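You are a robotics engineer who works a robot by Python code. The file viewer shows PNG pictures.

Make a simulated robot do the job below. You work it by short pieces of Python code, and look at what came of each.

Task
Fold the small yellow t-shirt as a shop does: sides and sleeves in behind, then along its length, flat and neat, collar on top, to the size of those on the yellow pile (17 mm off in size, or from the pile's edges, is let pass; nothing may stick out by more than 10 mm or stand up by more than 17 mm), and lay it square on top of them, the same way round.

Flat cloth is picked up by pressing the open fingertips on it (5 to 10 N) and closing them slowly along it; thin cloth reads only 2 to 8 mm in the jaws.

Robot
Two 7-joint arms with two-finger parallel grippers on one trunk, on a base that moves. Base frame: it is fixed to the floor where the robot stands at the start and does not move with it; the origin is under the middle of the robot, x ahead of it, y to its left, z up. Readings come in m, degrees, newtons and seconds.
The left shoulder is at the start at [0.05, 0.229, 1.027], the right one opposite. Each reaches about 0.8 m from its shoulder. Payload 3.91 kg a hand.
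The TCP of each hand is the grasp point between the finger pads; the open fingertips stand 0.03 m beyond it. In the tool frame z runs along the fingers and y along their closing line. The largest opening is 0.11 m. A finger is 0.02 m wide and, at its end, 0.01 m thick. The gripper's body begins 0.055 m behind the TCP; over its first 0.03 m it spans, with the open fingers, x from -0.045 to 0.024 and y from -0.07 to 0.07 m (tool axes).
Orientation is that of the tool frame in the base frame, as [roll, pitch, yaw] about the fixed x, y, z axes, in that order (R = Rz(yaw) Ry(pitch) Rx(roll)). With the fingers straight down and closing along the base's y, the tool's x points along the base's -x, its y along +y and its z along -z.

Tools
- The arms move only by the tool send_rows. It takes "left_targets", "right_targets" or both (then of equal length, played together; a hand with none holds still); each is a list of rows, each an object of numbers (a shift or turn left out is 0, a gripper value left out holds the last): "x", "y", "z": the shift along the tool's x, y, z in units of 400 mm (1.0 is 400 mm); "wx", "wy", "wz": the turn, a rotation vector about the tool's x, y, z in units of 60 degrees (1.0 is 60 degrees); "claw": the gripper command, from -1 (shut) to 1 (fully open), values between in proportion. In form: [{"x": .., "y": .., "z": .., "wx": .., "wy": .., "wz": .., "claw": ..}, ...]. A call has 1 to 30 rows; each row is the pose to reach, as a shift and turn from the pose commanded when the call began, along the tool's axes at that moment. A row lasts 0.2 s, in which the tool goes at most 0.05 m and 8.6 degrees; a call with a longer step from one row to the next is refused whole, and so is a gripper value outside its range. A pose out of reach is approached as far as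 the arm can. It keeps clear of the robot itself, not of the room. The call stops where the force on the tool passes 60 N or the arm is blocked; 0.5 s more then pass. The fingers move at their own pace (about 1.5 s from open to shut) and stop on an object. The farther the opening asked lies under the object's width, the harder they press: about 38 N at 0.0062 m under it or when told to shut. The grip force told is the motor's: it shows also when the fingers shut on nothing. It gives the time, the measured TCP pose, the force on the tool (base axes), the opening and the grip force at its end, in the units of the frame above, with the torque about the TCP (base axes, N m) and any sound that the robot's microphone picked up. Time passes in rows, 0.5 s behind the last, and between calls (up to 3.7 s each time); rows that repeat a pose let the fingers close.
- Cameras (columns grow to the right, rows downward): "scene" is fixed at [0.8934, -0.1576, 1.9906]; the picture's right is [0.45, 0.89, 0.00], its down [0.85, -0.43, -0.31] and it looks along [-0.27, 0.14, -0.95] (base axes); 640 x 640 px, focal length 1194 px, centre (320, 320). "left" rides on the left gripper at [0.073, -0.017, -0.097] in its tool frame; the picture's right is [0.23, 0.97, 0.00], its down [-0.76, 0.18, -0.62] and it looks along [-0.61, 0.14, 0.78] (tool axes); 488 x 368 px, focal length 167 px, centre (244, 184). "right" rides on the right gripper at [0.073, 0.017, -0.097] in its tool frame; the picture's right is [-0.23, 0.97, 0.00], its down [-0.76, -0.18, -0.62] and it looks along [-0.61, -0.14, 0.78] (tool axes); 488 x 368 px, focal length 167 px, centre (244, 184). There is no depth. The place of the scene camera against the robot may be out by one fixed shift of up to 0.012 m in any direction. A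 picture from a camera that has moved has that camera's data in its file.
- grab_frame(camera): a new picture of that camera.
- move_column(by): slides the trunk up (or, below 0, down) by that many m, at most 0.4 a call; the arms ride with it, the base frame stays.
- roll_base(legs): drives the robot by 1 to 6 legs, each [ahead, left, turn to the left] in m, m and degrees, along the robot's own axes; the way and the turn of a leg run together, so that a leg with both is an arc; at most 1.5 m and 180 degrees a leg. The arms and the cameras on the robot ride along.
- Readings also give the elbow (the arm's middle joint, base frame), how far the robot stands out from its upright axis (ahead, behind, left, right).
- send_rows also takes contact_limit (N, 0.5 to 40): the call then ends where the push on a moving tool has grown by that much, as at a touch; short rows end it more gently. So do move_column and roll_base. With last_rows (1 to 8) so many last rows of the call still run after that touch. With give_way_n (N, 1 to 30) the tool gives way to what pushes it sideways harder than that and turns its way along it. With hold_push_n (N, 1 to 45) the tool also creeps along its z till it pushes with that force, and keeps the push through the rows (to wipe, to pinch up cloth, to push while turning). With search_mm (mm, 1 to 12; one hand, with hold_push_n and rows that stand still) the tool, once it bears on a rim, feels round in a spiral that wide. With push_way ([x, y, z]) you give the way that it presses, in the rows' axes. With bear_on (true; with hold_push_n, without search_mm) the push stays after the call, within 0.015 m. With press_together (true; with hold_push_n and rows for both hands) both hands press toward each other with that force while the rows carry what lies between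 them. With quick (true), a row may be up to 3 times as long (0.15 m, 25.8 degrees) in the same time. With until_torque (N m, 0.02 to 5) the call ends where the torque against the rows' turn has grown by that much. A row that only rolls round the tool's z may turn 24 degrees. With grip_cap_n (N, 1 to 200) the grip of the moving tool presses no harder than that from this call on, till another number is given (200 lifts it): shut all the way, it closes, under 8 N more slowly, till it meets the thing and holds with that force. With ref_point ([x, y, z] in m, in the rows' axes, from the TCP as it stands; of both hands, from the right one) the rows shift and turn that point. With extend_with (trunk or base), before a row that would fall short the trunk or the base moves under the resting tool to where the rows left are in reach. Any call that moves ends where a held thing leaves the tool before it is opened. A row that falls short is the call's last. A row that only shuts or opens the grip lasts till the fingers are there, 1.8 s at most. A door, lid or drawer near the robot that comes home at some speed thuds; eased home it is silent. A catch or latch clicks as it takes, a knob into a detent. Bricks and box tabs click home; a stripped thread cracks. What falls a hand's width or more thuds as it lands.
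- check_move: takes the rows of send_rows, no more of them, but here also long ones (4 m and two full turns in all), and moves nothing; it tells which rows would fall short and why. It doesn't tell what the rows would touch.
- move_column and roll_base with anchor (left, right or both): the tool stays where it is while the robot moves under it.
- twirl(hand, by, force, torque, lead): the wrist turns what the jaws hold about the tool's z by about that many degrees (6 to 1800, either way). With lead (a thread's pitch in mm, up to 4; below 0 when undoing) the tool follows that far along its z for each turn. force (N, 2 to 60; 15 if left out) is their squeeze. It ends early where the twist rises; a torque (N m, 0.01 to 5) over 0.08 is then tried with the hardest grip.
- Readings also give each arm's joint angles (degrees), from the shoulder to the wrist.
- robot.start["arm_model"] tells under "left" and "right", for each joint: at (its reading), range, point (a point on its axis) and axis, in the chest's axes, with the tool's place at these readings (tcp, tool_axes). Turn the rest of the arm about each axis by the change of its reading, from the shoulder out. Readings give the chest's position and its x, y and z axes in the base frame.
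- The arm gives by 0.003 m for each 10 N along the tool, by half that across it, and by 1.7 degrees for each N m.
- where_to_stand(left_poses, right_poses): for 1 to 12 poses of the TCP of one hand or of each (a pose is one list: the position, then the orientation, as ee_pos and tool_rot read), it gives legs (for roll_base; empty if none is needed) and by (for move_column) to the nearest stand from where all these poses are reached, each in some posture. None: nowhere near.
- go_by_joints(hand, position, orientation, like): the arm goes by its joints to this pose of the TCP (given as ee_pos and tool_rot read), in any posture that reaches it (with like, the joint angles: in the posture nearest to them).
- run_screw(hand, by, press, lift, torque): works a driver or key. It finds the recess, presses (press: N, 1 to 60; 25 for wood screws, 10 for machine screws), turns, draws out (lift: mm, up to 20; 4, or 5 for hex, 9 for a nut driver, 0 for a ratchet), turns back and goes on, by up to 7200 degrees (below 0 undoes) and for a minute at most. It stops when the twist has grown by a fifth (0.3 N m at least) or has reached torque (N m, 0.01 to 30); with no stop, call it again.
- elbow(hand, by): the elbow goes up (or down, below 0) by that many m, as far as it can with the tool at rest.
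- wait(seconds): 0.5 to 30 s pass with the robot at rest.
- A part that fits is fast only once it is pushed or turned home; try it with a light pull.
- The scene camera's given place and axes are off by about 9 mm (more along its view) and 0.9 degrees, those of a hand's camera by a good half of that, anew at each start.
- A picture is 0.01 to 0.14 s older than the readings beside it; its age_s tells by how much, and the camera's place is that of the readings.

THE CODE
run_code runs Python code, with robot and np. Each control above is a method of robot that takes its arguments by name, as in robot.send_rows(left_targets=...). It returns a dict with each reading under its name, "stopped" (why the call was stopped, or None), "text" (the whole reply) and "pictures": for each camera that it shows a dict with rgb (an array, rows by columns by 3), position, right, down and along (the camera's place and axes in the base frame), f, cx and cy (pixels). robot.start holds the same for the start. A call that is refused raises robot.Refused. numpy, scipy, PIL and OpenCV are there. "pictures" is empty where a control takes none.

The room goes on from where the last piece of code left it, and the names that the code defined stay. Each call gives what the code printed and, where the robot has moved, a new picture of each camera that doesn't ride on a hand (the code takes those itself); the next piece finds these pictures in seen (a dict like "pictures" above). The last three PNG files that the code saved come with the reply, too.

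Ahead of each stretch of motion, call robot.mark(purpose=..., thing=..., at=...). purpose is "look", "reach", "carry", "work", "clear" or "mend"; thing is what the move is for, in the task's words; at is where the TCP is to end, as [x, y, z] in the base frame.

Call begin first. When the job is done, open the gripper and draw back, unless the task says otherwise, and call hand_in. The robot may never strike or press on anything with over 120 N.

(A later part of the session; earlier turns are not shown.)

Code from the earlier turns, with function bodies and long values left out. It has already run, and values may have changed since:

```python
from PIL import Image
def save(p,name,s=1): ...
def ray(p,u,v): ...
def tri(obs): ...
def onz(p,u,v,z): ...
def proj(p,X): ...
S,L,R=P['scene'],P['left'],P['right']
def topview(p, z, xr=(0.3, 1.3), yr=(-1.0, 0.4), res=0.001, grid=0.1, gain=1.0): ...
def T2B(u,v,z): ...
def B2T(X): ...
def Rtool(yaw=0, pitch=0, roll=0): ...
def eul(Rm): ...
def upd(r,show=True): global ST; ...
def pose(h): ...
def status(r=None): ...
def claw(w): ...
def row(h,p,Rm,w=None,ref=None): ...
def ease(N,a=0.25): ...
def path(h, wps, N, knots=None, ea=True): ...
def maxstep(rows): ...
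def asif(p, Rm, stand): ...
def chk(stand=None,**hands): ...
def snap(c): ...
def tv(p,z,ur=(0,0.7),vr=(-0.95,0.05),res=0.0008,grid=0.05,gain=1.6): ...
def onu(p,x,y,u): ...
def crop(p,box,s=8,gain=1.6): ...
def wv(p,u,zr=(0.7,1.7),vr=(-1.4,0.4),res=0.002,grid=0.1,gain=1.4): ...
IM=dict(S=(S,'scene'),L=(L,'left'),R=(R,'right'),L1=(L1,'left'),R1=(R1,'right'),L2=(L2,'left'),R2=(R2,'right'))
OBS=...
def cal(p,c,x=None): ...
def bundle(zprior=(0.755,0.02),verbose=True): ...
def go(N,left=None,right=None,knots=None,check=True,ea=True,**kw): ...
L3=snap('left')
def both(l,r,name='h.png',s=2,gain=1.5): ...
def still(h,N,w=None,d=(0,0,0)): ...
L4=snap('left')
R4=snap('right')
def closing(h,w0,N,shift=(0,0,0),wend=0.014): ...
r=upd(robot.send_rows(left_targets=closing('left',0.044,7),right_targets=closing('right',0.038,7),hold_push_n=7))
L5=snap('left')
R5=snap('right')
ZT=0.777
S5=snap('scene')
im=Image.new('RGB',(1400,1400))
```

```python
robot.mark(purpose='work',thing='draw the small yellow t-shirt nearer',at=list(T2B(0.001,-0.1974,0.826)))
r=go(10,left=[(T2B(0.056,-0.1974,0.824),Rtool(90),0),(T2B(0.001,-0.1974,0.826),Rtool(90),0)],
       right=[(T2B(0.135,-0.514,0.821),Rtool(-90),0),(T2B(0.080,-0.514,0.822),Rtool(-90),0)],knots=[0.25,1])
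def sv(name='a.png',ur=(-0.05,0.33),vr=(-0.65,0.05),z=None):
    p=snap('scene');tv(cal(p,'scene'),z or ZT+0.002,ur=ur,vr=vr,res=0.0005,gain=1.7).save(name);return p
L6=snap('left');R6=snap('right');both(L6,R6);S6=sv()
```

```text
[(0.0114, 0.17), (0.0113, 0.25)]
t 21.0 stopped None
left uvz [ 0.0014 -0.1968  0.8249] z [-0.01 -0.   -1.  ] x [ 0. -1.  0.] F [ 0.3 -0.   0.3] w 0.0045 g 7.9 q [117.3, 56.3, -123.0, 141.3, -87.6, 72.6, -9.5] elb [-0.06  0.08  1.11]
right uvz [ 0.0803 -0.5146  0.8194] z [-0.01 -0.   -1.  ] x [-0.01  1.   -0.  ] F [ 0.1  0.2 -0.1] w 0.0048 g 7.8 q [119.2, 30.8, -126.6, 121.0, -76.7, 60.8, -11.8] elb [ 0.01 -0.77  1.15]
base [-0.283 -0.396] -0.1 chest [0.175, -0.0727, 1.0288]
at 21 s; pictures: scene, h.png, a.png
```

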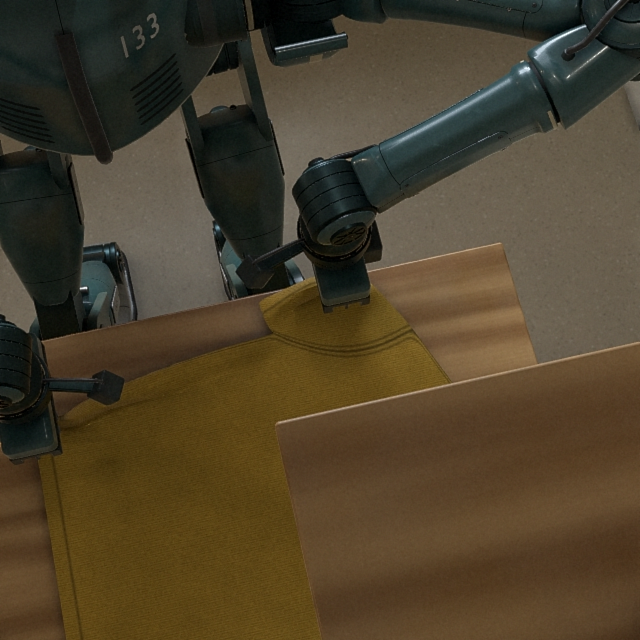

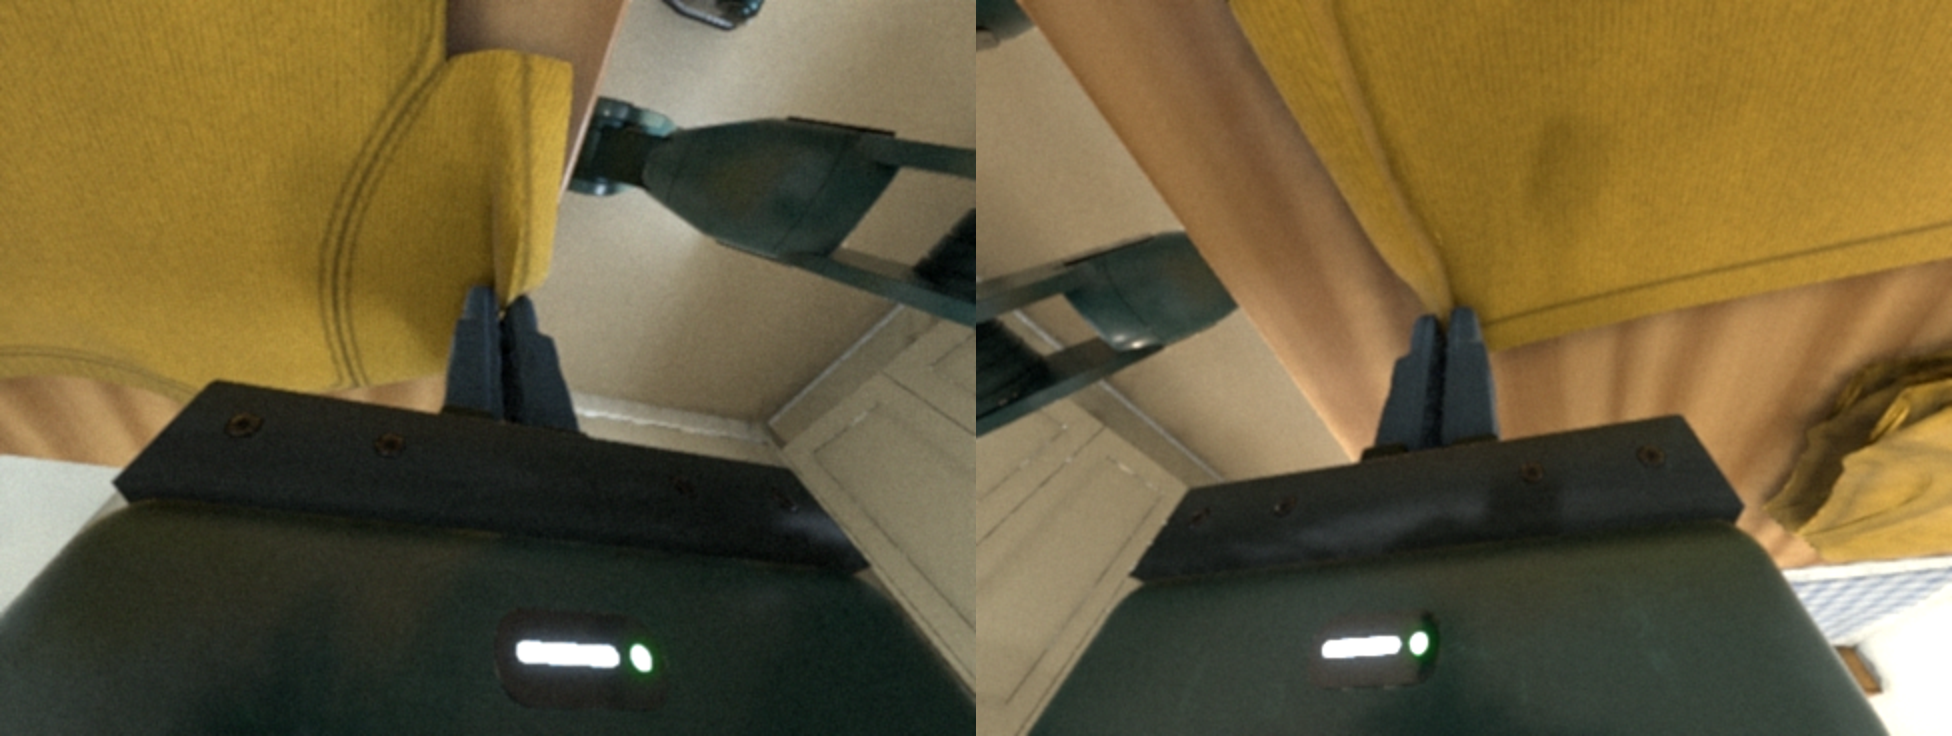

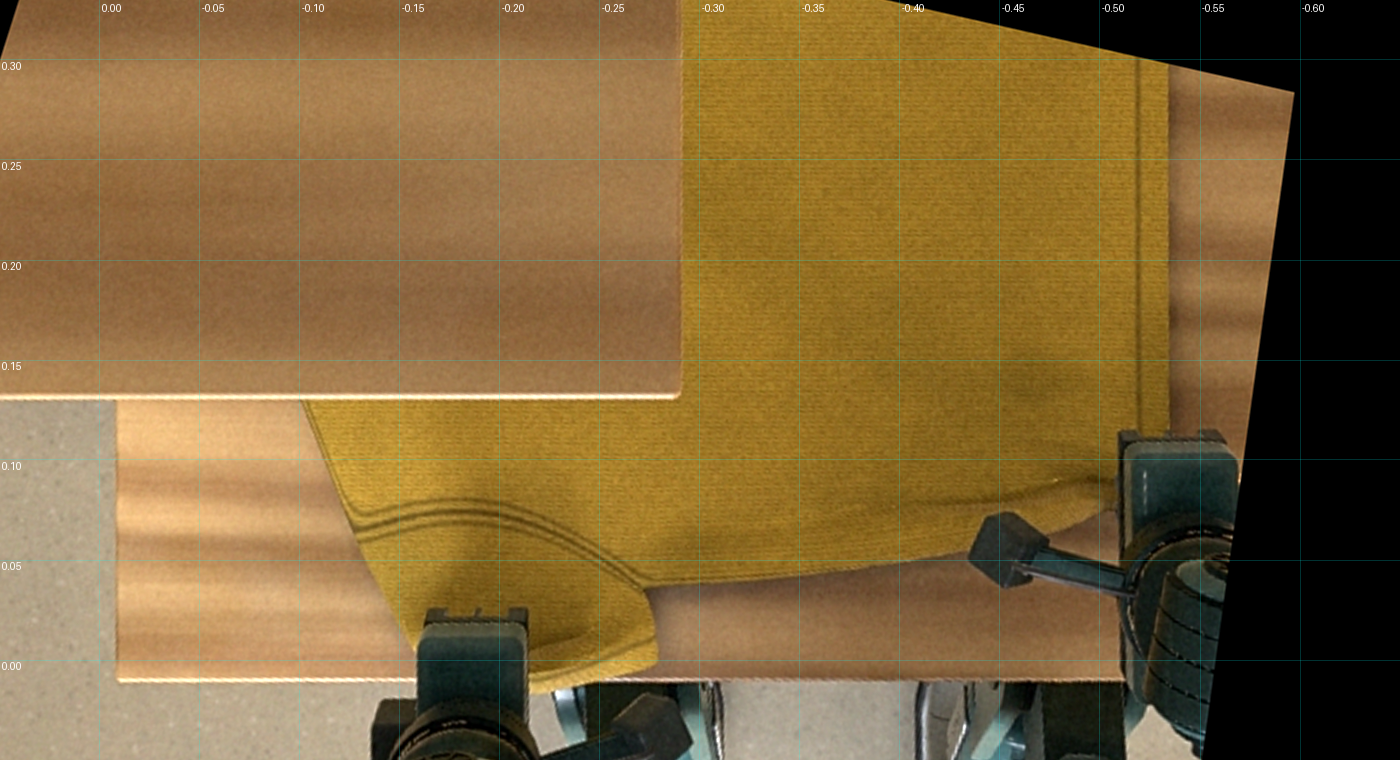

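```python
def tipoff(Rm): return 0.03*Rm[:,2]
def tip(h):
    p,Rm=pose(h);return B2T(p+tipoff(Rm))
def rows_from(h,poses):
    return [row(h,p,Rm,w) for p,Rm,w in poses]
def arc(h,uend,zend,top,yaw,pit0,pit1,N,vend=None):
    a=tip(h);s=ease(N,0.2);out=[]
    for k in s:
        th=np.pi*k
        u=(a[0]+uend)/2+(a[0]-uend)/2*np.cos(th);zb=a[2]+(zend-a[2])*k
        z=zb+(top-(a[2]+zend)/2)*np.sin(th)
        Rm=Rtool(yaw,pit0+(pit1-pit0)*k)
        v=a[1] if vend is None else a[1]+(vend-a[1])*k
        out.append((T2B(u,v,z)-tipoff(Rm),Rm,0))
    return rows_from(h,out)
def run(lr=None,rr=None,check=True,**kw):
    a={}
    if lr is not None:a['left_targets']=lr
    if rr is not None:a['right_targets']=rr
    print([maxstep(v) for v in a.values()])
    if check:
        tx=robot.check_move(**a)['text']
        if 'every row is in reach' not in tx: print(tx); raise RuntimeError('reach')
    return upd(robot.send_rows(**a,**kw))
print(tip('left'),tip('right'))
lr=arc('left',0.2125,0.781+0.013,0.781+0.092,90,0,-40,18)
rr=arc('right',0.134,0.778+0.014,0.778+0.030,-90,0,-40,18)
robot.mark(purpose='work',thing='fold the near side and sleeve of the small yellow t-shirt in',at=list(T2B(0.232,-0.197,0.817)))
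r=run(lr,rr)
print(tip('left'),tip('right'))
L7=snap('left');R7=snap('right');both(L7,R7);S7=sv()
```

```text
[ 0.00121109 -0.19682657  0.79490073] [ 0.08013363 -0.51463768  0.78940046]
[(0.0228, 2.6), (0.0068, 2.6)]
t 25.2 stopped None
left uvz [ 0.2308 -0.1977  0.817 ] z [-0.64  0.   -0.77] x [-0. -1. -0.] F [-0.6 -1.   0.3] w 0.0042 g 7.6 q [91.5, 13.0, -116.3, 36.4, -53.9, 113.8, -68.5] elb [ 0.07 -0.11  1.03]
right uvz [ 0.1531 -0.5144  0.8143] z [-0.65 -0.   -0.76] x [ 0.    1.   -0.01] F [0.2 0.5 0.2] w 0.0046 g 7.3 q [99.0, 17.1, -120.4, 68.3, -43.2, 98.2, -48.1] elb [ 0.06 -0.7   1.06]
base [-0.283 -0.396] -0.1 chest [0.1747, -0.0727, 1.0276]
[ 0.21151761 -0.19759549  0.79398519] [ 0.13367202 -0.51444161  0.79142026]
at 25 s; pictures: scene, h.png, a.png
```

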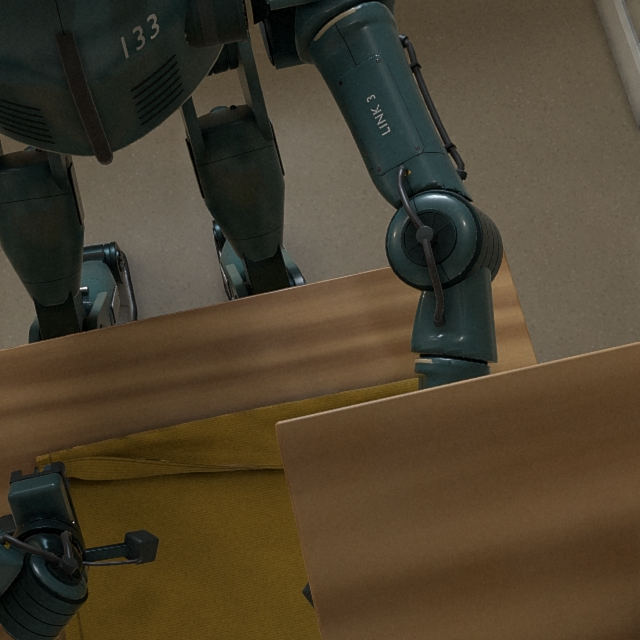

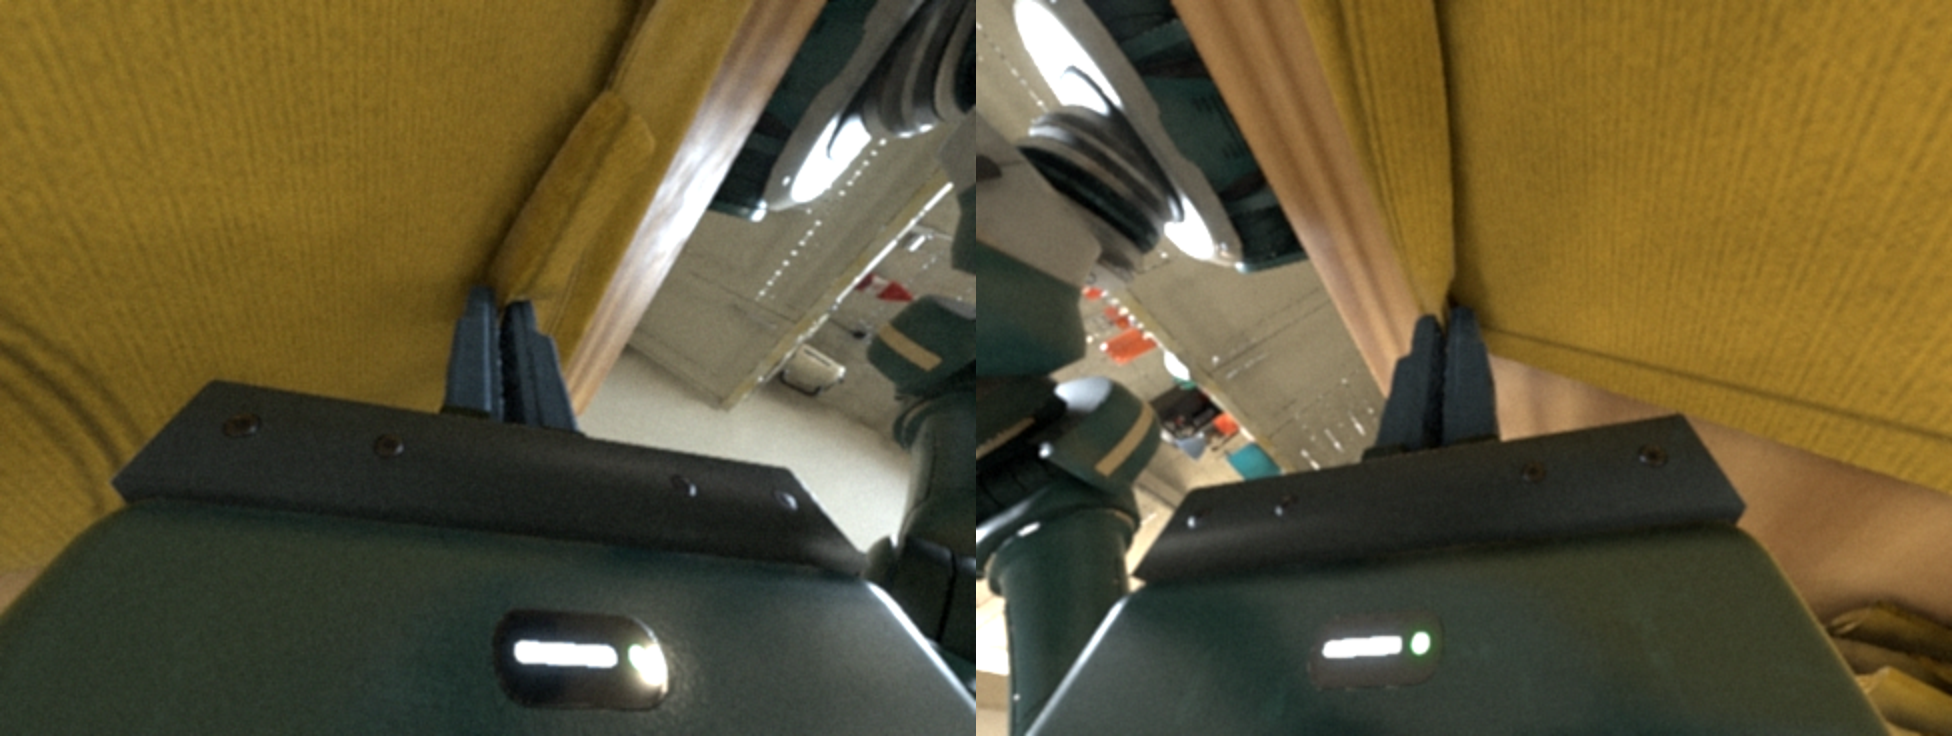

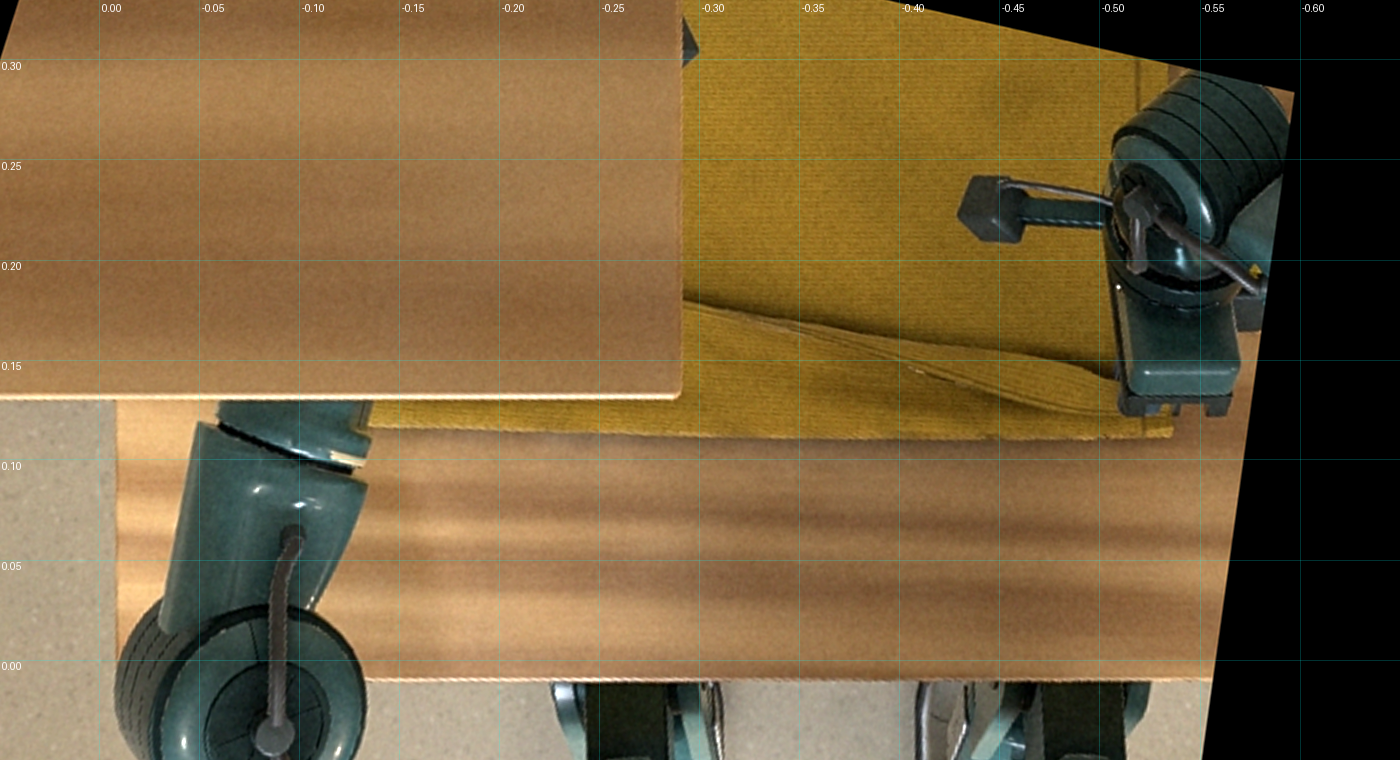

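```python
def rel(h,seq):
    # seq of (du,dv,dz,R or None,w): TCP shifts from the present pose, one per row
    p,Rm=pose(h);return [row(h,p+T2B(du,dv,dz)-T2B(0,0,0),Rm if R_ is None else R_,w) for du,dv,dz,R_,w in seq]
def release_seq(yaw,pit0,pit1,sg,end,w1=0.03,w2=0.044,M=8):
    seq=[(0,0,0.003,None,0.016),(0.001*sg,0,0.007,None,0.024),(0.004*sg,0,0.010,None,w1),(0.012*sg,0,0.014,None,w1),(0.024*sg,0,0.024,None,w1)]
    a=np.array(seq[-1][:3])
    for k in ease(M):
        q=a+(np.array(end)-a)*k;seq.append((*q,Rtool(yaw,pit0+(pit1-pit0)*k),w2))
    return seq
lr=rel('left',release_seq(90,-40,0,1,(0.06,0,0.12)));rr=rel('right',release_seq(-90,-40,0,1,(0.10,0,0.12),w2=0.036))
robot.mark(purpose='clear',thing='near flap of the small yellow t-shirt',at=list(T2B(0.29,-0.197,0.937)))
r=run(lr,rr)
L8=snap('left');R8=snap('right');both(L8,R8);S8=sv()
im=Image.new('RGB',(1500,1000))
im.paste(tv(cal(L8,'left'),ZT+0.004,ur=(0.05,0.55),vr=(-0.375,0.0),res=0.0005,gain=1.5),(0,0))
im.paste(tv(cal(R8,'right'),ZT+0.004,ur=(0.05,0.55),vr=(-0.75,-0.375),res=0.0005,gain=1.5),(750,0));im.save('b.png')
```

```text
[(0.0156, 6.06), (0.0186, 6.06)]
left hand would fall short: row 5 (row 5: joint 3, 6 at its end (1 is at the shoulder); short by 0.009 m and 0.0 degrees; another posture of the arm reaches the last pose; with extend_with the robot looks for a place from which the rows are in reach)
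Traceback (most recent call last):
  File "code17", line 13, in <module>
    r=run(lr,rr)
  File "code16", line 24, in run
    if 'every row is in reach' not in tx: print(tx); raise RuntimeError('reach')
                                                     ^^^^^^^^^^^^^^^^^^^^^^^^^^^
RuntimeError: reach
at 25 s; pictures: scene
```

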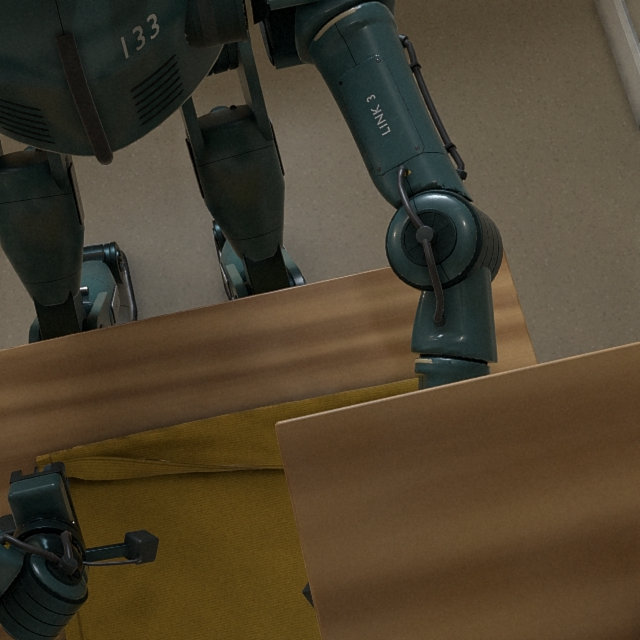

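```python
def release_seq(yaw,pit0,pit1,sg,end,w1=0.03,w2=0.044,M=8):
    f=lambda k:Rtool(yaw,pit0+(pit1-pit0)*k)
    seq=[(0,0,0.003,f(0),0.016),(0.001*sg,0,0.007,f(0.02),0.024),(0.003*sg,0,0.011,f(0.07),w1),(0.009*sg,0,0.016,f(0.15),w1),(0.018*sg,0,0.026,f(0.27),w1)]
    a=np.array(seq[-1][:3])
    for k in 1-(1-np.arange(1,M+1)/M)**1.5:
        q=a+(np.array(end)-a)*k;seq.append((*q,f(0.27+0.73*k),w2))
    return seq
lr=rel('left',release_seq(90,-40,0,1,(0.05,0,0.12)));rr=rel('right',release_seq(-90,-40,0,1,(0.09,0,0.12),w2=0.036))
robot.mark(purpose='clear',thing='near flap of the small yellow t-shirt',at=list(T2B(0.28,-0.197,0.937)))
r=run(lr,rr)
L8=snap('left');R8=snap('right');both(L8,R8);S8=sv()
im=Image.new('RGB',(1500,1000))
im.paste(tv(cal(L8,'left'),ZT+0.004,ur=(0.05,0.55),vr=(-0.375,0.0),res=0.0005,gain=1.5),(0,0))
im.paste(tv(cal(R8,'right'),ZT+0.004,ur=(0.05,0.55),vr=(-0.75,-0.375),res=0.0005,gain=1.5),(750,0));im.save('b.png')
```

```text
[(0.018, 5.3), (0.0215, 5.3)]
t 29.0 stopped None
left uvz [ 0.2808 -0.1976  0.9365] z [ 0. -0. -1.] x [ 0. -1.  0.] F [-0.   0.1  0. ] w 0.0438 g 0.0 q [114.3, 27.9, -114.8, 68.9, -65.5, 86.3, -54.4] elb [ 0.03 -0.04  1.14]
right uvz [ 0.2415 -0.5149  0.9347] z [-0.  0. -1.] x [-0.  1.  0.] F [ 0.2 -0.1 -0.1] w 0.0362 g 0.0 q [119.1, 21.6, -118.6, 78.3, -59.6, 80.5, -42.9] elb [ 0.03 -0.72  1.16]
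base [-0.283 -0.396] -0.1 chest [0.1748, -0.0727, 1.0288]
at 29 s; pictures: scene, h.png, a.png, b.png
```

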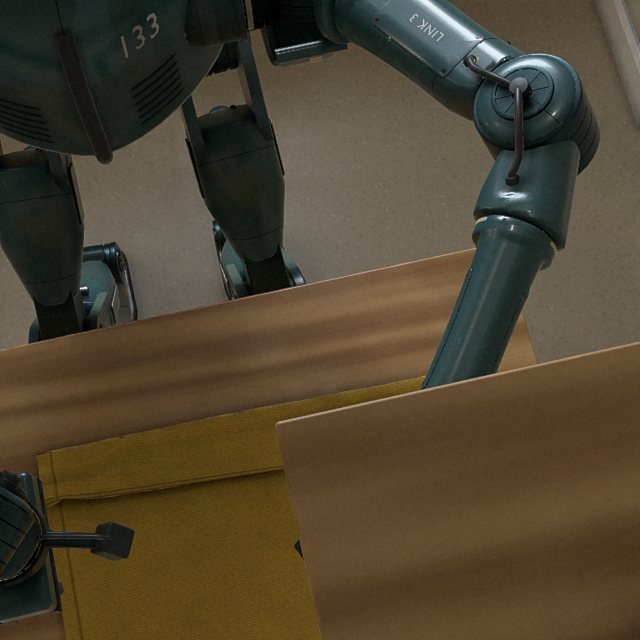

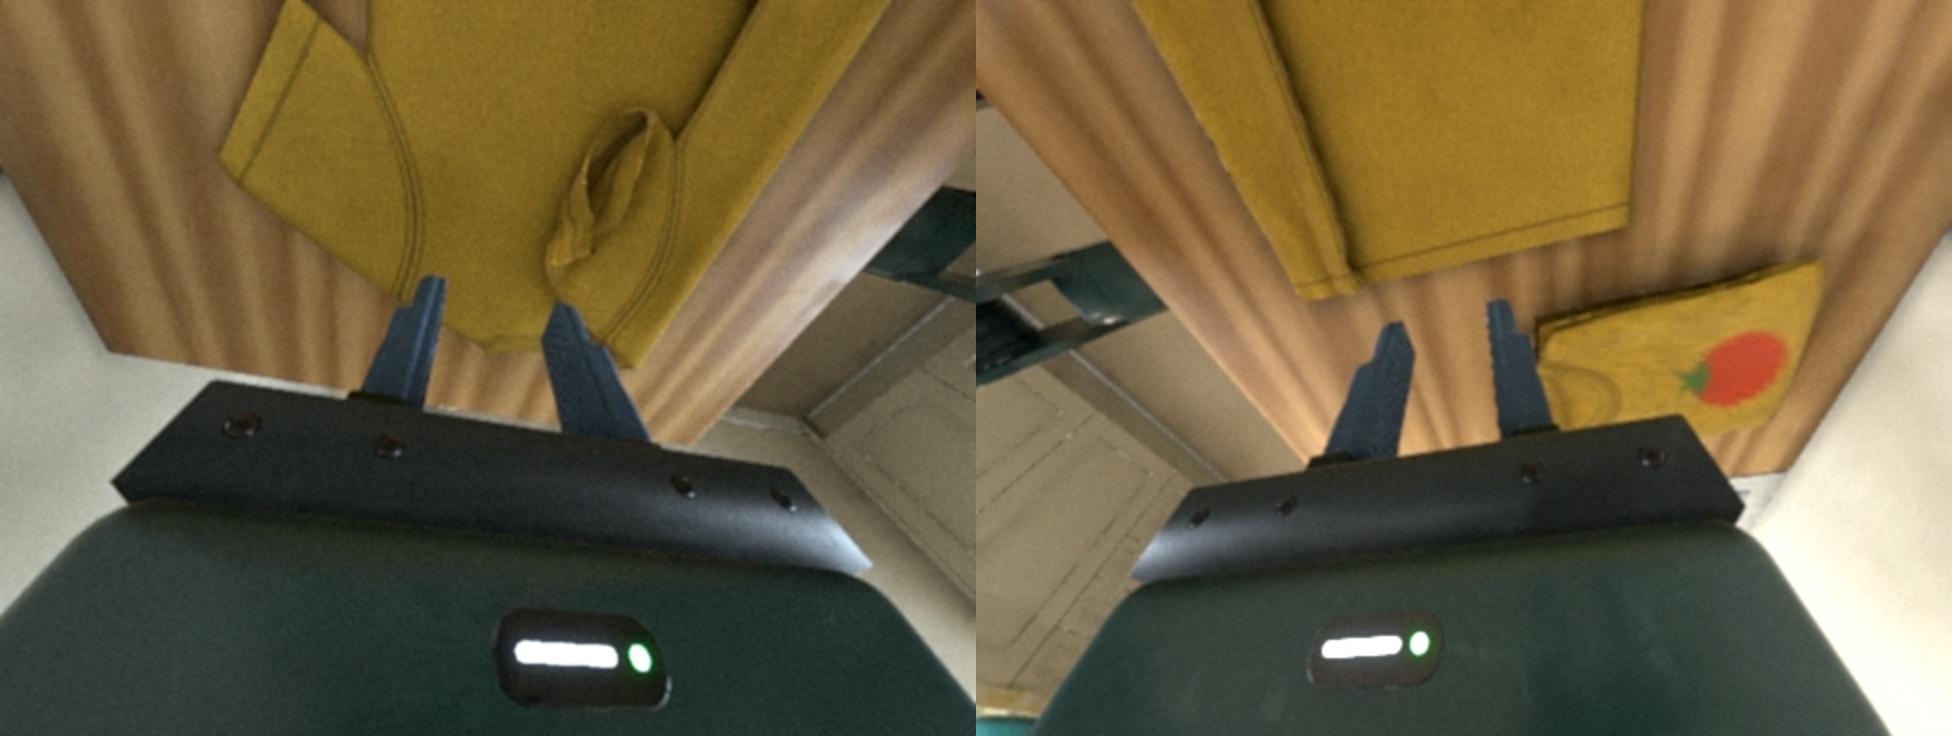

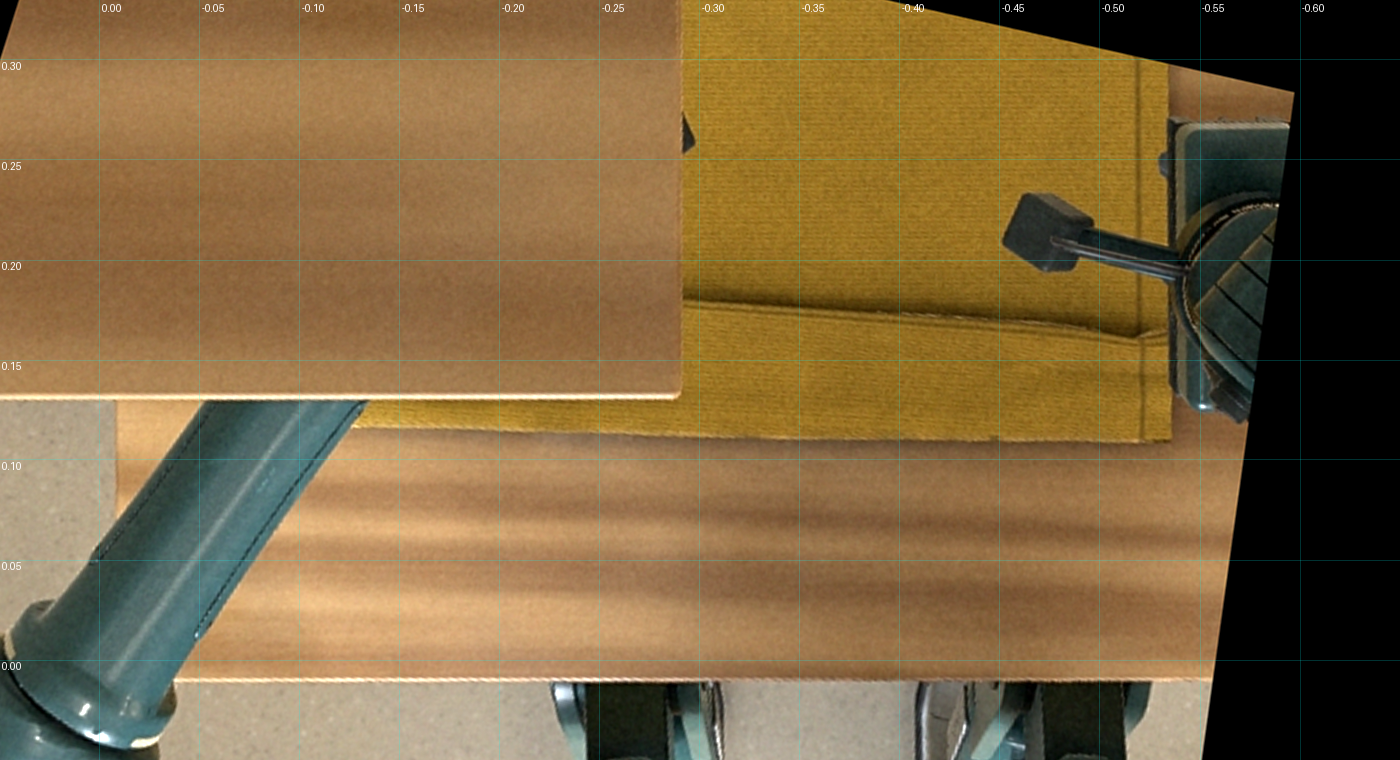

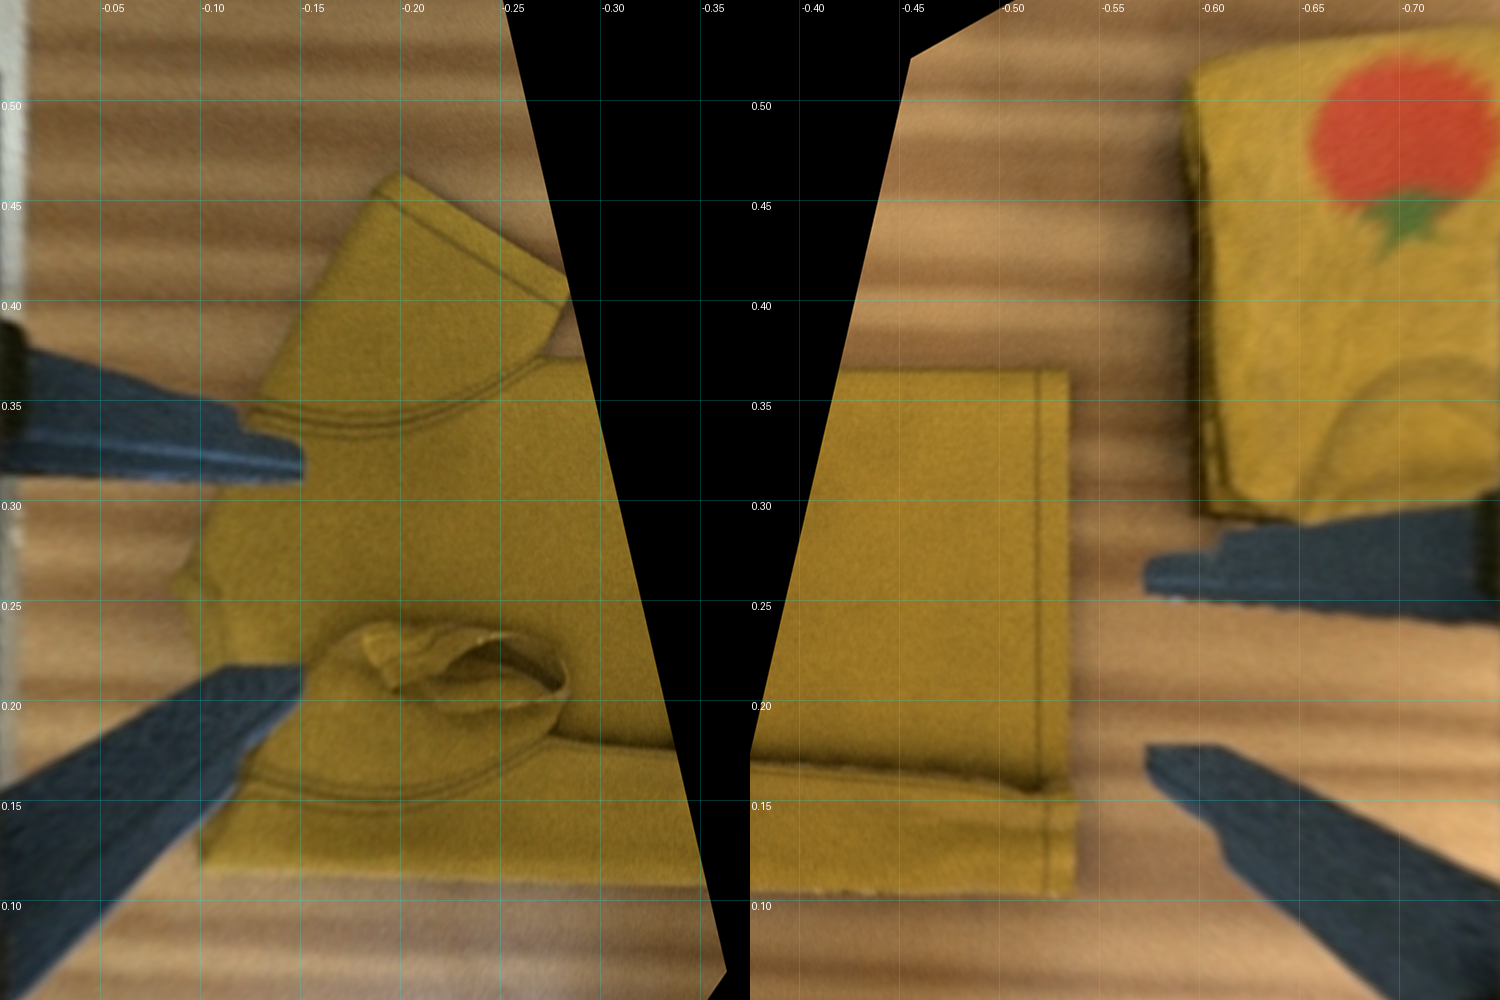

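```python
crop(L8,(255,40,365,170),9,1.8).save('a.png')
crop(L7,(225,20,355,190),7,1.8).save('b.png')
crop(R8,(130,80,220,160),9,1.6).save('c.png')
for pit in (0,):
    r=robot.where_to_stand(left_poses=[list(T2B(0.425,-0.197,0.81))+list(eul(Rtool(90,pit)))],right_poses=[list(T2B(0.345,-0.515,0.81))+list(eul(Rtool(-90,pit)))]);print(r['text'])
for su in(-0.22,-0.2,-0.18):
    print(su,chk((su,-0.396,0),left=[(T2B(0.425,-0.197,0.85),Rtool(90)),(T2B(0.425,-0.197,0.81),Rtool(90)),(T2B(0.445,-0.197,0.81),Rtool(90)),(T2B(0.3,-0.197,0.9),Rtool(90,20)),(T2B(0.16,-0.197,0.82),Rtool(90,50))],right=[(T2B(0.345,-0.515,0.85),Rtool(-90)),(T2B(0.345,-0.515,0.81),Rtool(-90)),(T2B(0.36,-0.515,0.81),Rtool(-90)),(T2B(0.3,-0.515,0.84),Rtool(-90,20)),(T2B(0.24,-0.515,0.82),Rtool(-90,50))]))
```

```text
legs: [[0.15, 0.0, 0.0]]
by: 0.0
-0.22 left hand would fall short: row 3, 5 (row 3: the arm is stretched; short by 0.008 m and 0.0 degrees; the last pose is in reach with the trunk moved by 0.05 m; with extend_with the robot looks for a place from which the rows are in reach)
-0.2 left hand would fall short: row 5 (row 5: joint 4 at its end (1 is at the shoulder); short by 0.041 m and 8.0 degrees; the last pose is in reach with the trunk moved by 0.1 m; with extend_with the robot looks for a place from which the rows are in reach)
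-0.18 left hand would fall short: row 5 (row 5: joint 4 at its end (1 is at the shoulder); short by 0.058 m and 11.0 degrees; the last pose is in reach with the trunk moved by 0.1 m; with extend_with the robot looks for a place from which the rows are in reach)
at 29 s; pictures: scene, a.png, b.png, c.png
```

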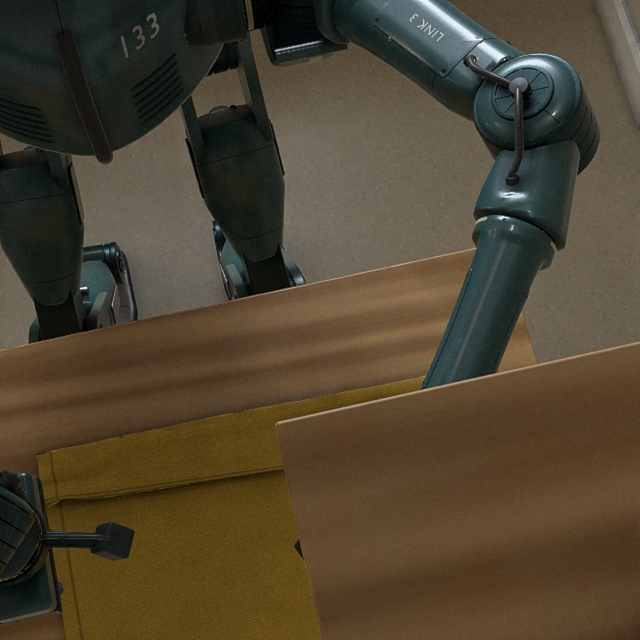

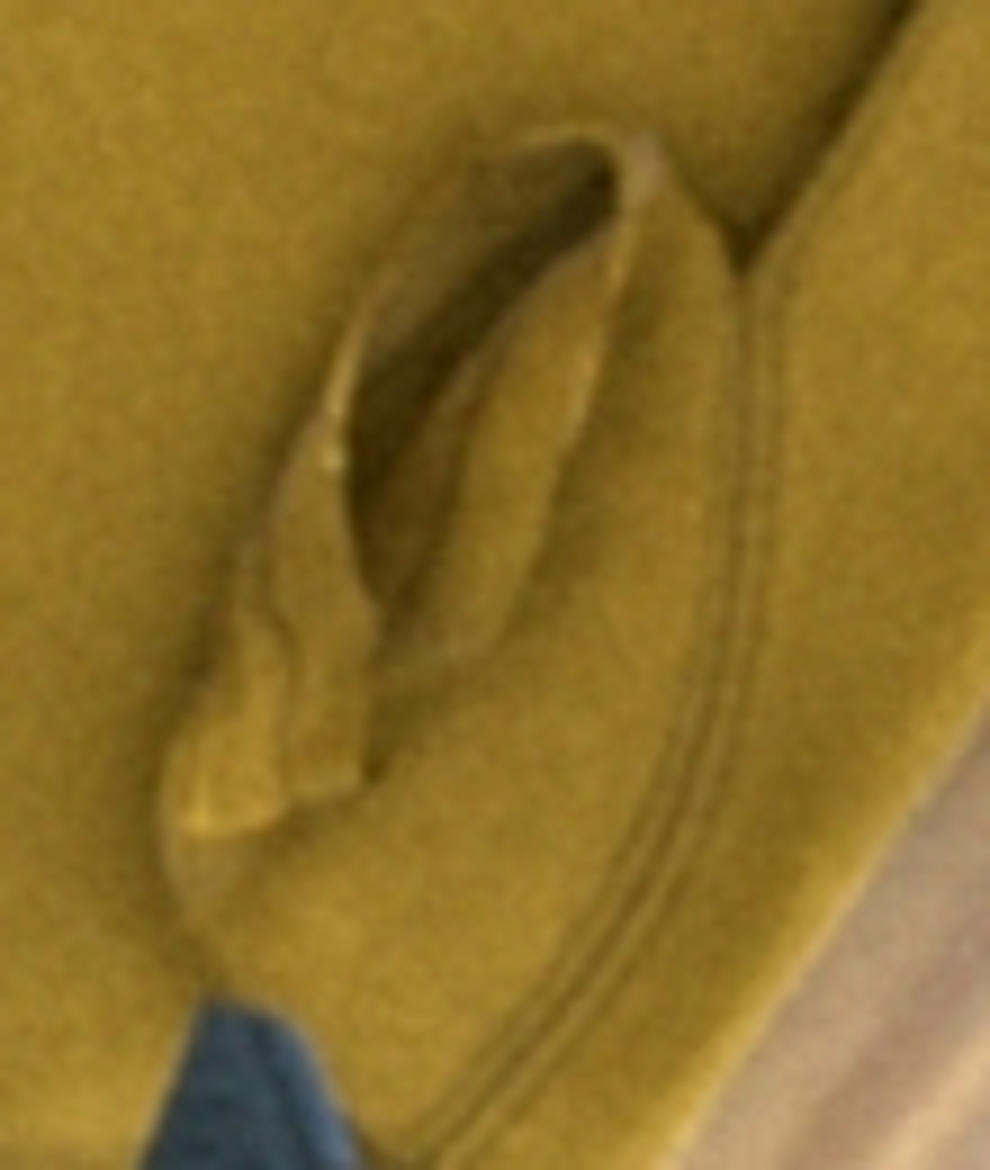

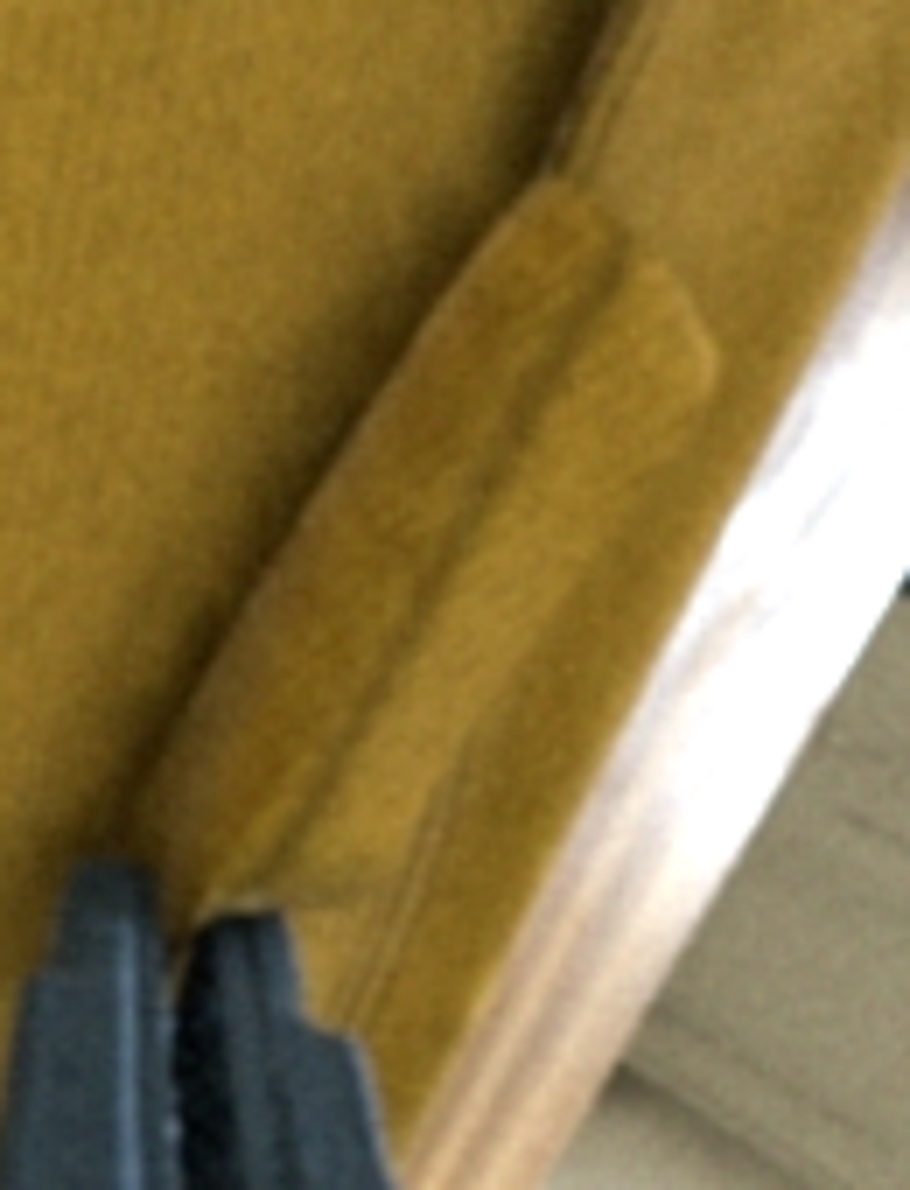

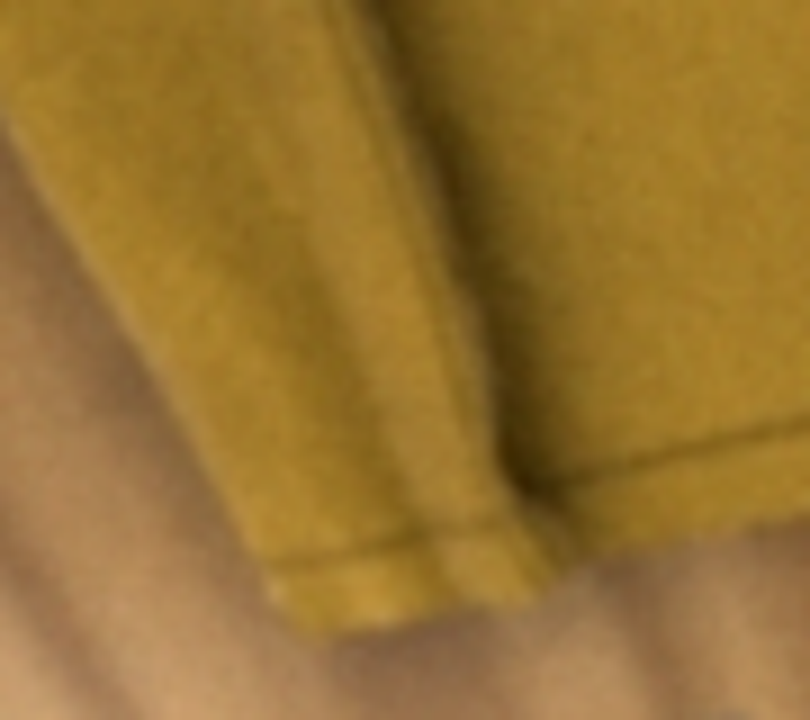

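```python
zs=0.7875+0.03
wp=[(T2B(0.175,-0.218,0.865),Rtool(112),0.036),(T2B(0.158,-0.218,zs+0.004),Rtool(115),0.036),(T2B(0.175,-0.218,zs),Rtool(115),0.036),(T2B(0.285,-0.218,zs),Rtool(115),0.036),(T2B(0.305,-0.212,zs+0.015),Rtool(110),0.036),(T2B(0.335,-0.2,0.91),Rtool(90),0.03)]
lr=path('left',wp,28,knots=[0.2,0.31,0.39,0.76,0.84,1])
robot.mark(purpose='mend',thing='smooth the near sleeve of the small yellow t-shirt',at=list(wp[-1][0]))
r=run(lr)
L9=snap('left');crop(L9,(0,0,488,368),3,1.6).save('h.png')
tv(cal(L9,'left'),ZT+0.004,ur=(0.05,0.55),vr=(-0.375,0.0),res=0.0005,gain=1.5).save('b.png');S9=sv()
```

```text
[(0.024, 5.1)]
t 35.6 stopped None
left uvz [ 0.3348 -0.1991  0.9098] z [ 0.    0.01 -1.  ] x [ 0.   -1.   -0.01] F [0.1 0.1 0.2] w 0.0299 g 0.0 q [106.1, 18.2, -113.2, 47.4, -67.0, 87.7, -64.3] elb [ 0.06 -0.09  1.1 ]
right uvz [ 0.2416 -0.5147  0.935 ] z [-0.  0. -1.] x [-0.  1.  0.] F [ 0.2  0.  -0.2] w 0.0362 g 0.1 q [119.1, 21.6, -118.6, 78.3, -59.6, 80.5, -43.0] elb [ 0.03 -0.72  1.16]
base [-0.283 -0.396] -0.1 chest [0.1747, -0.0726, 1.0289]
at 36 s; pictures: scene, h.png, b.png, a.png
```

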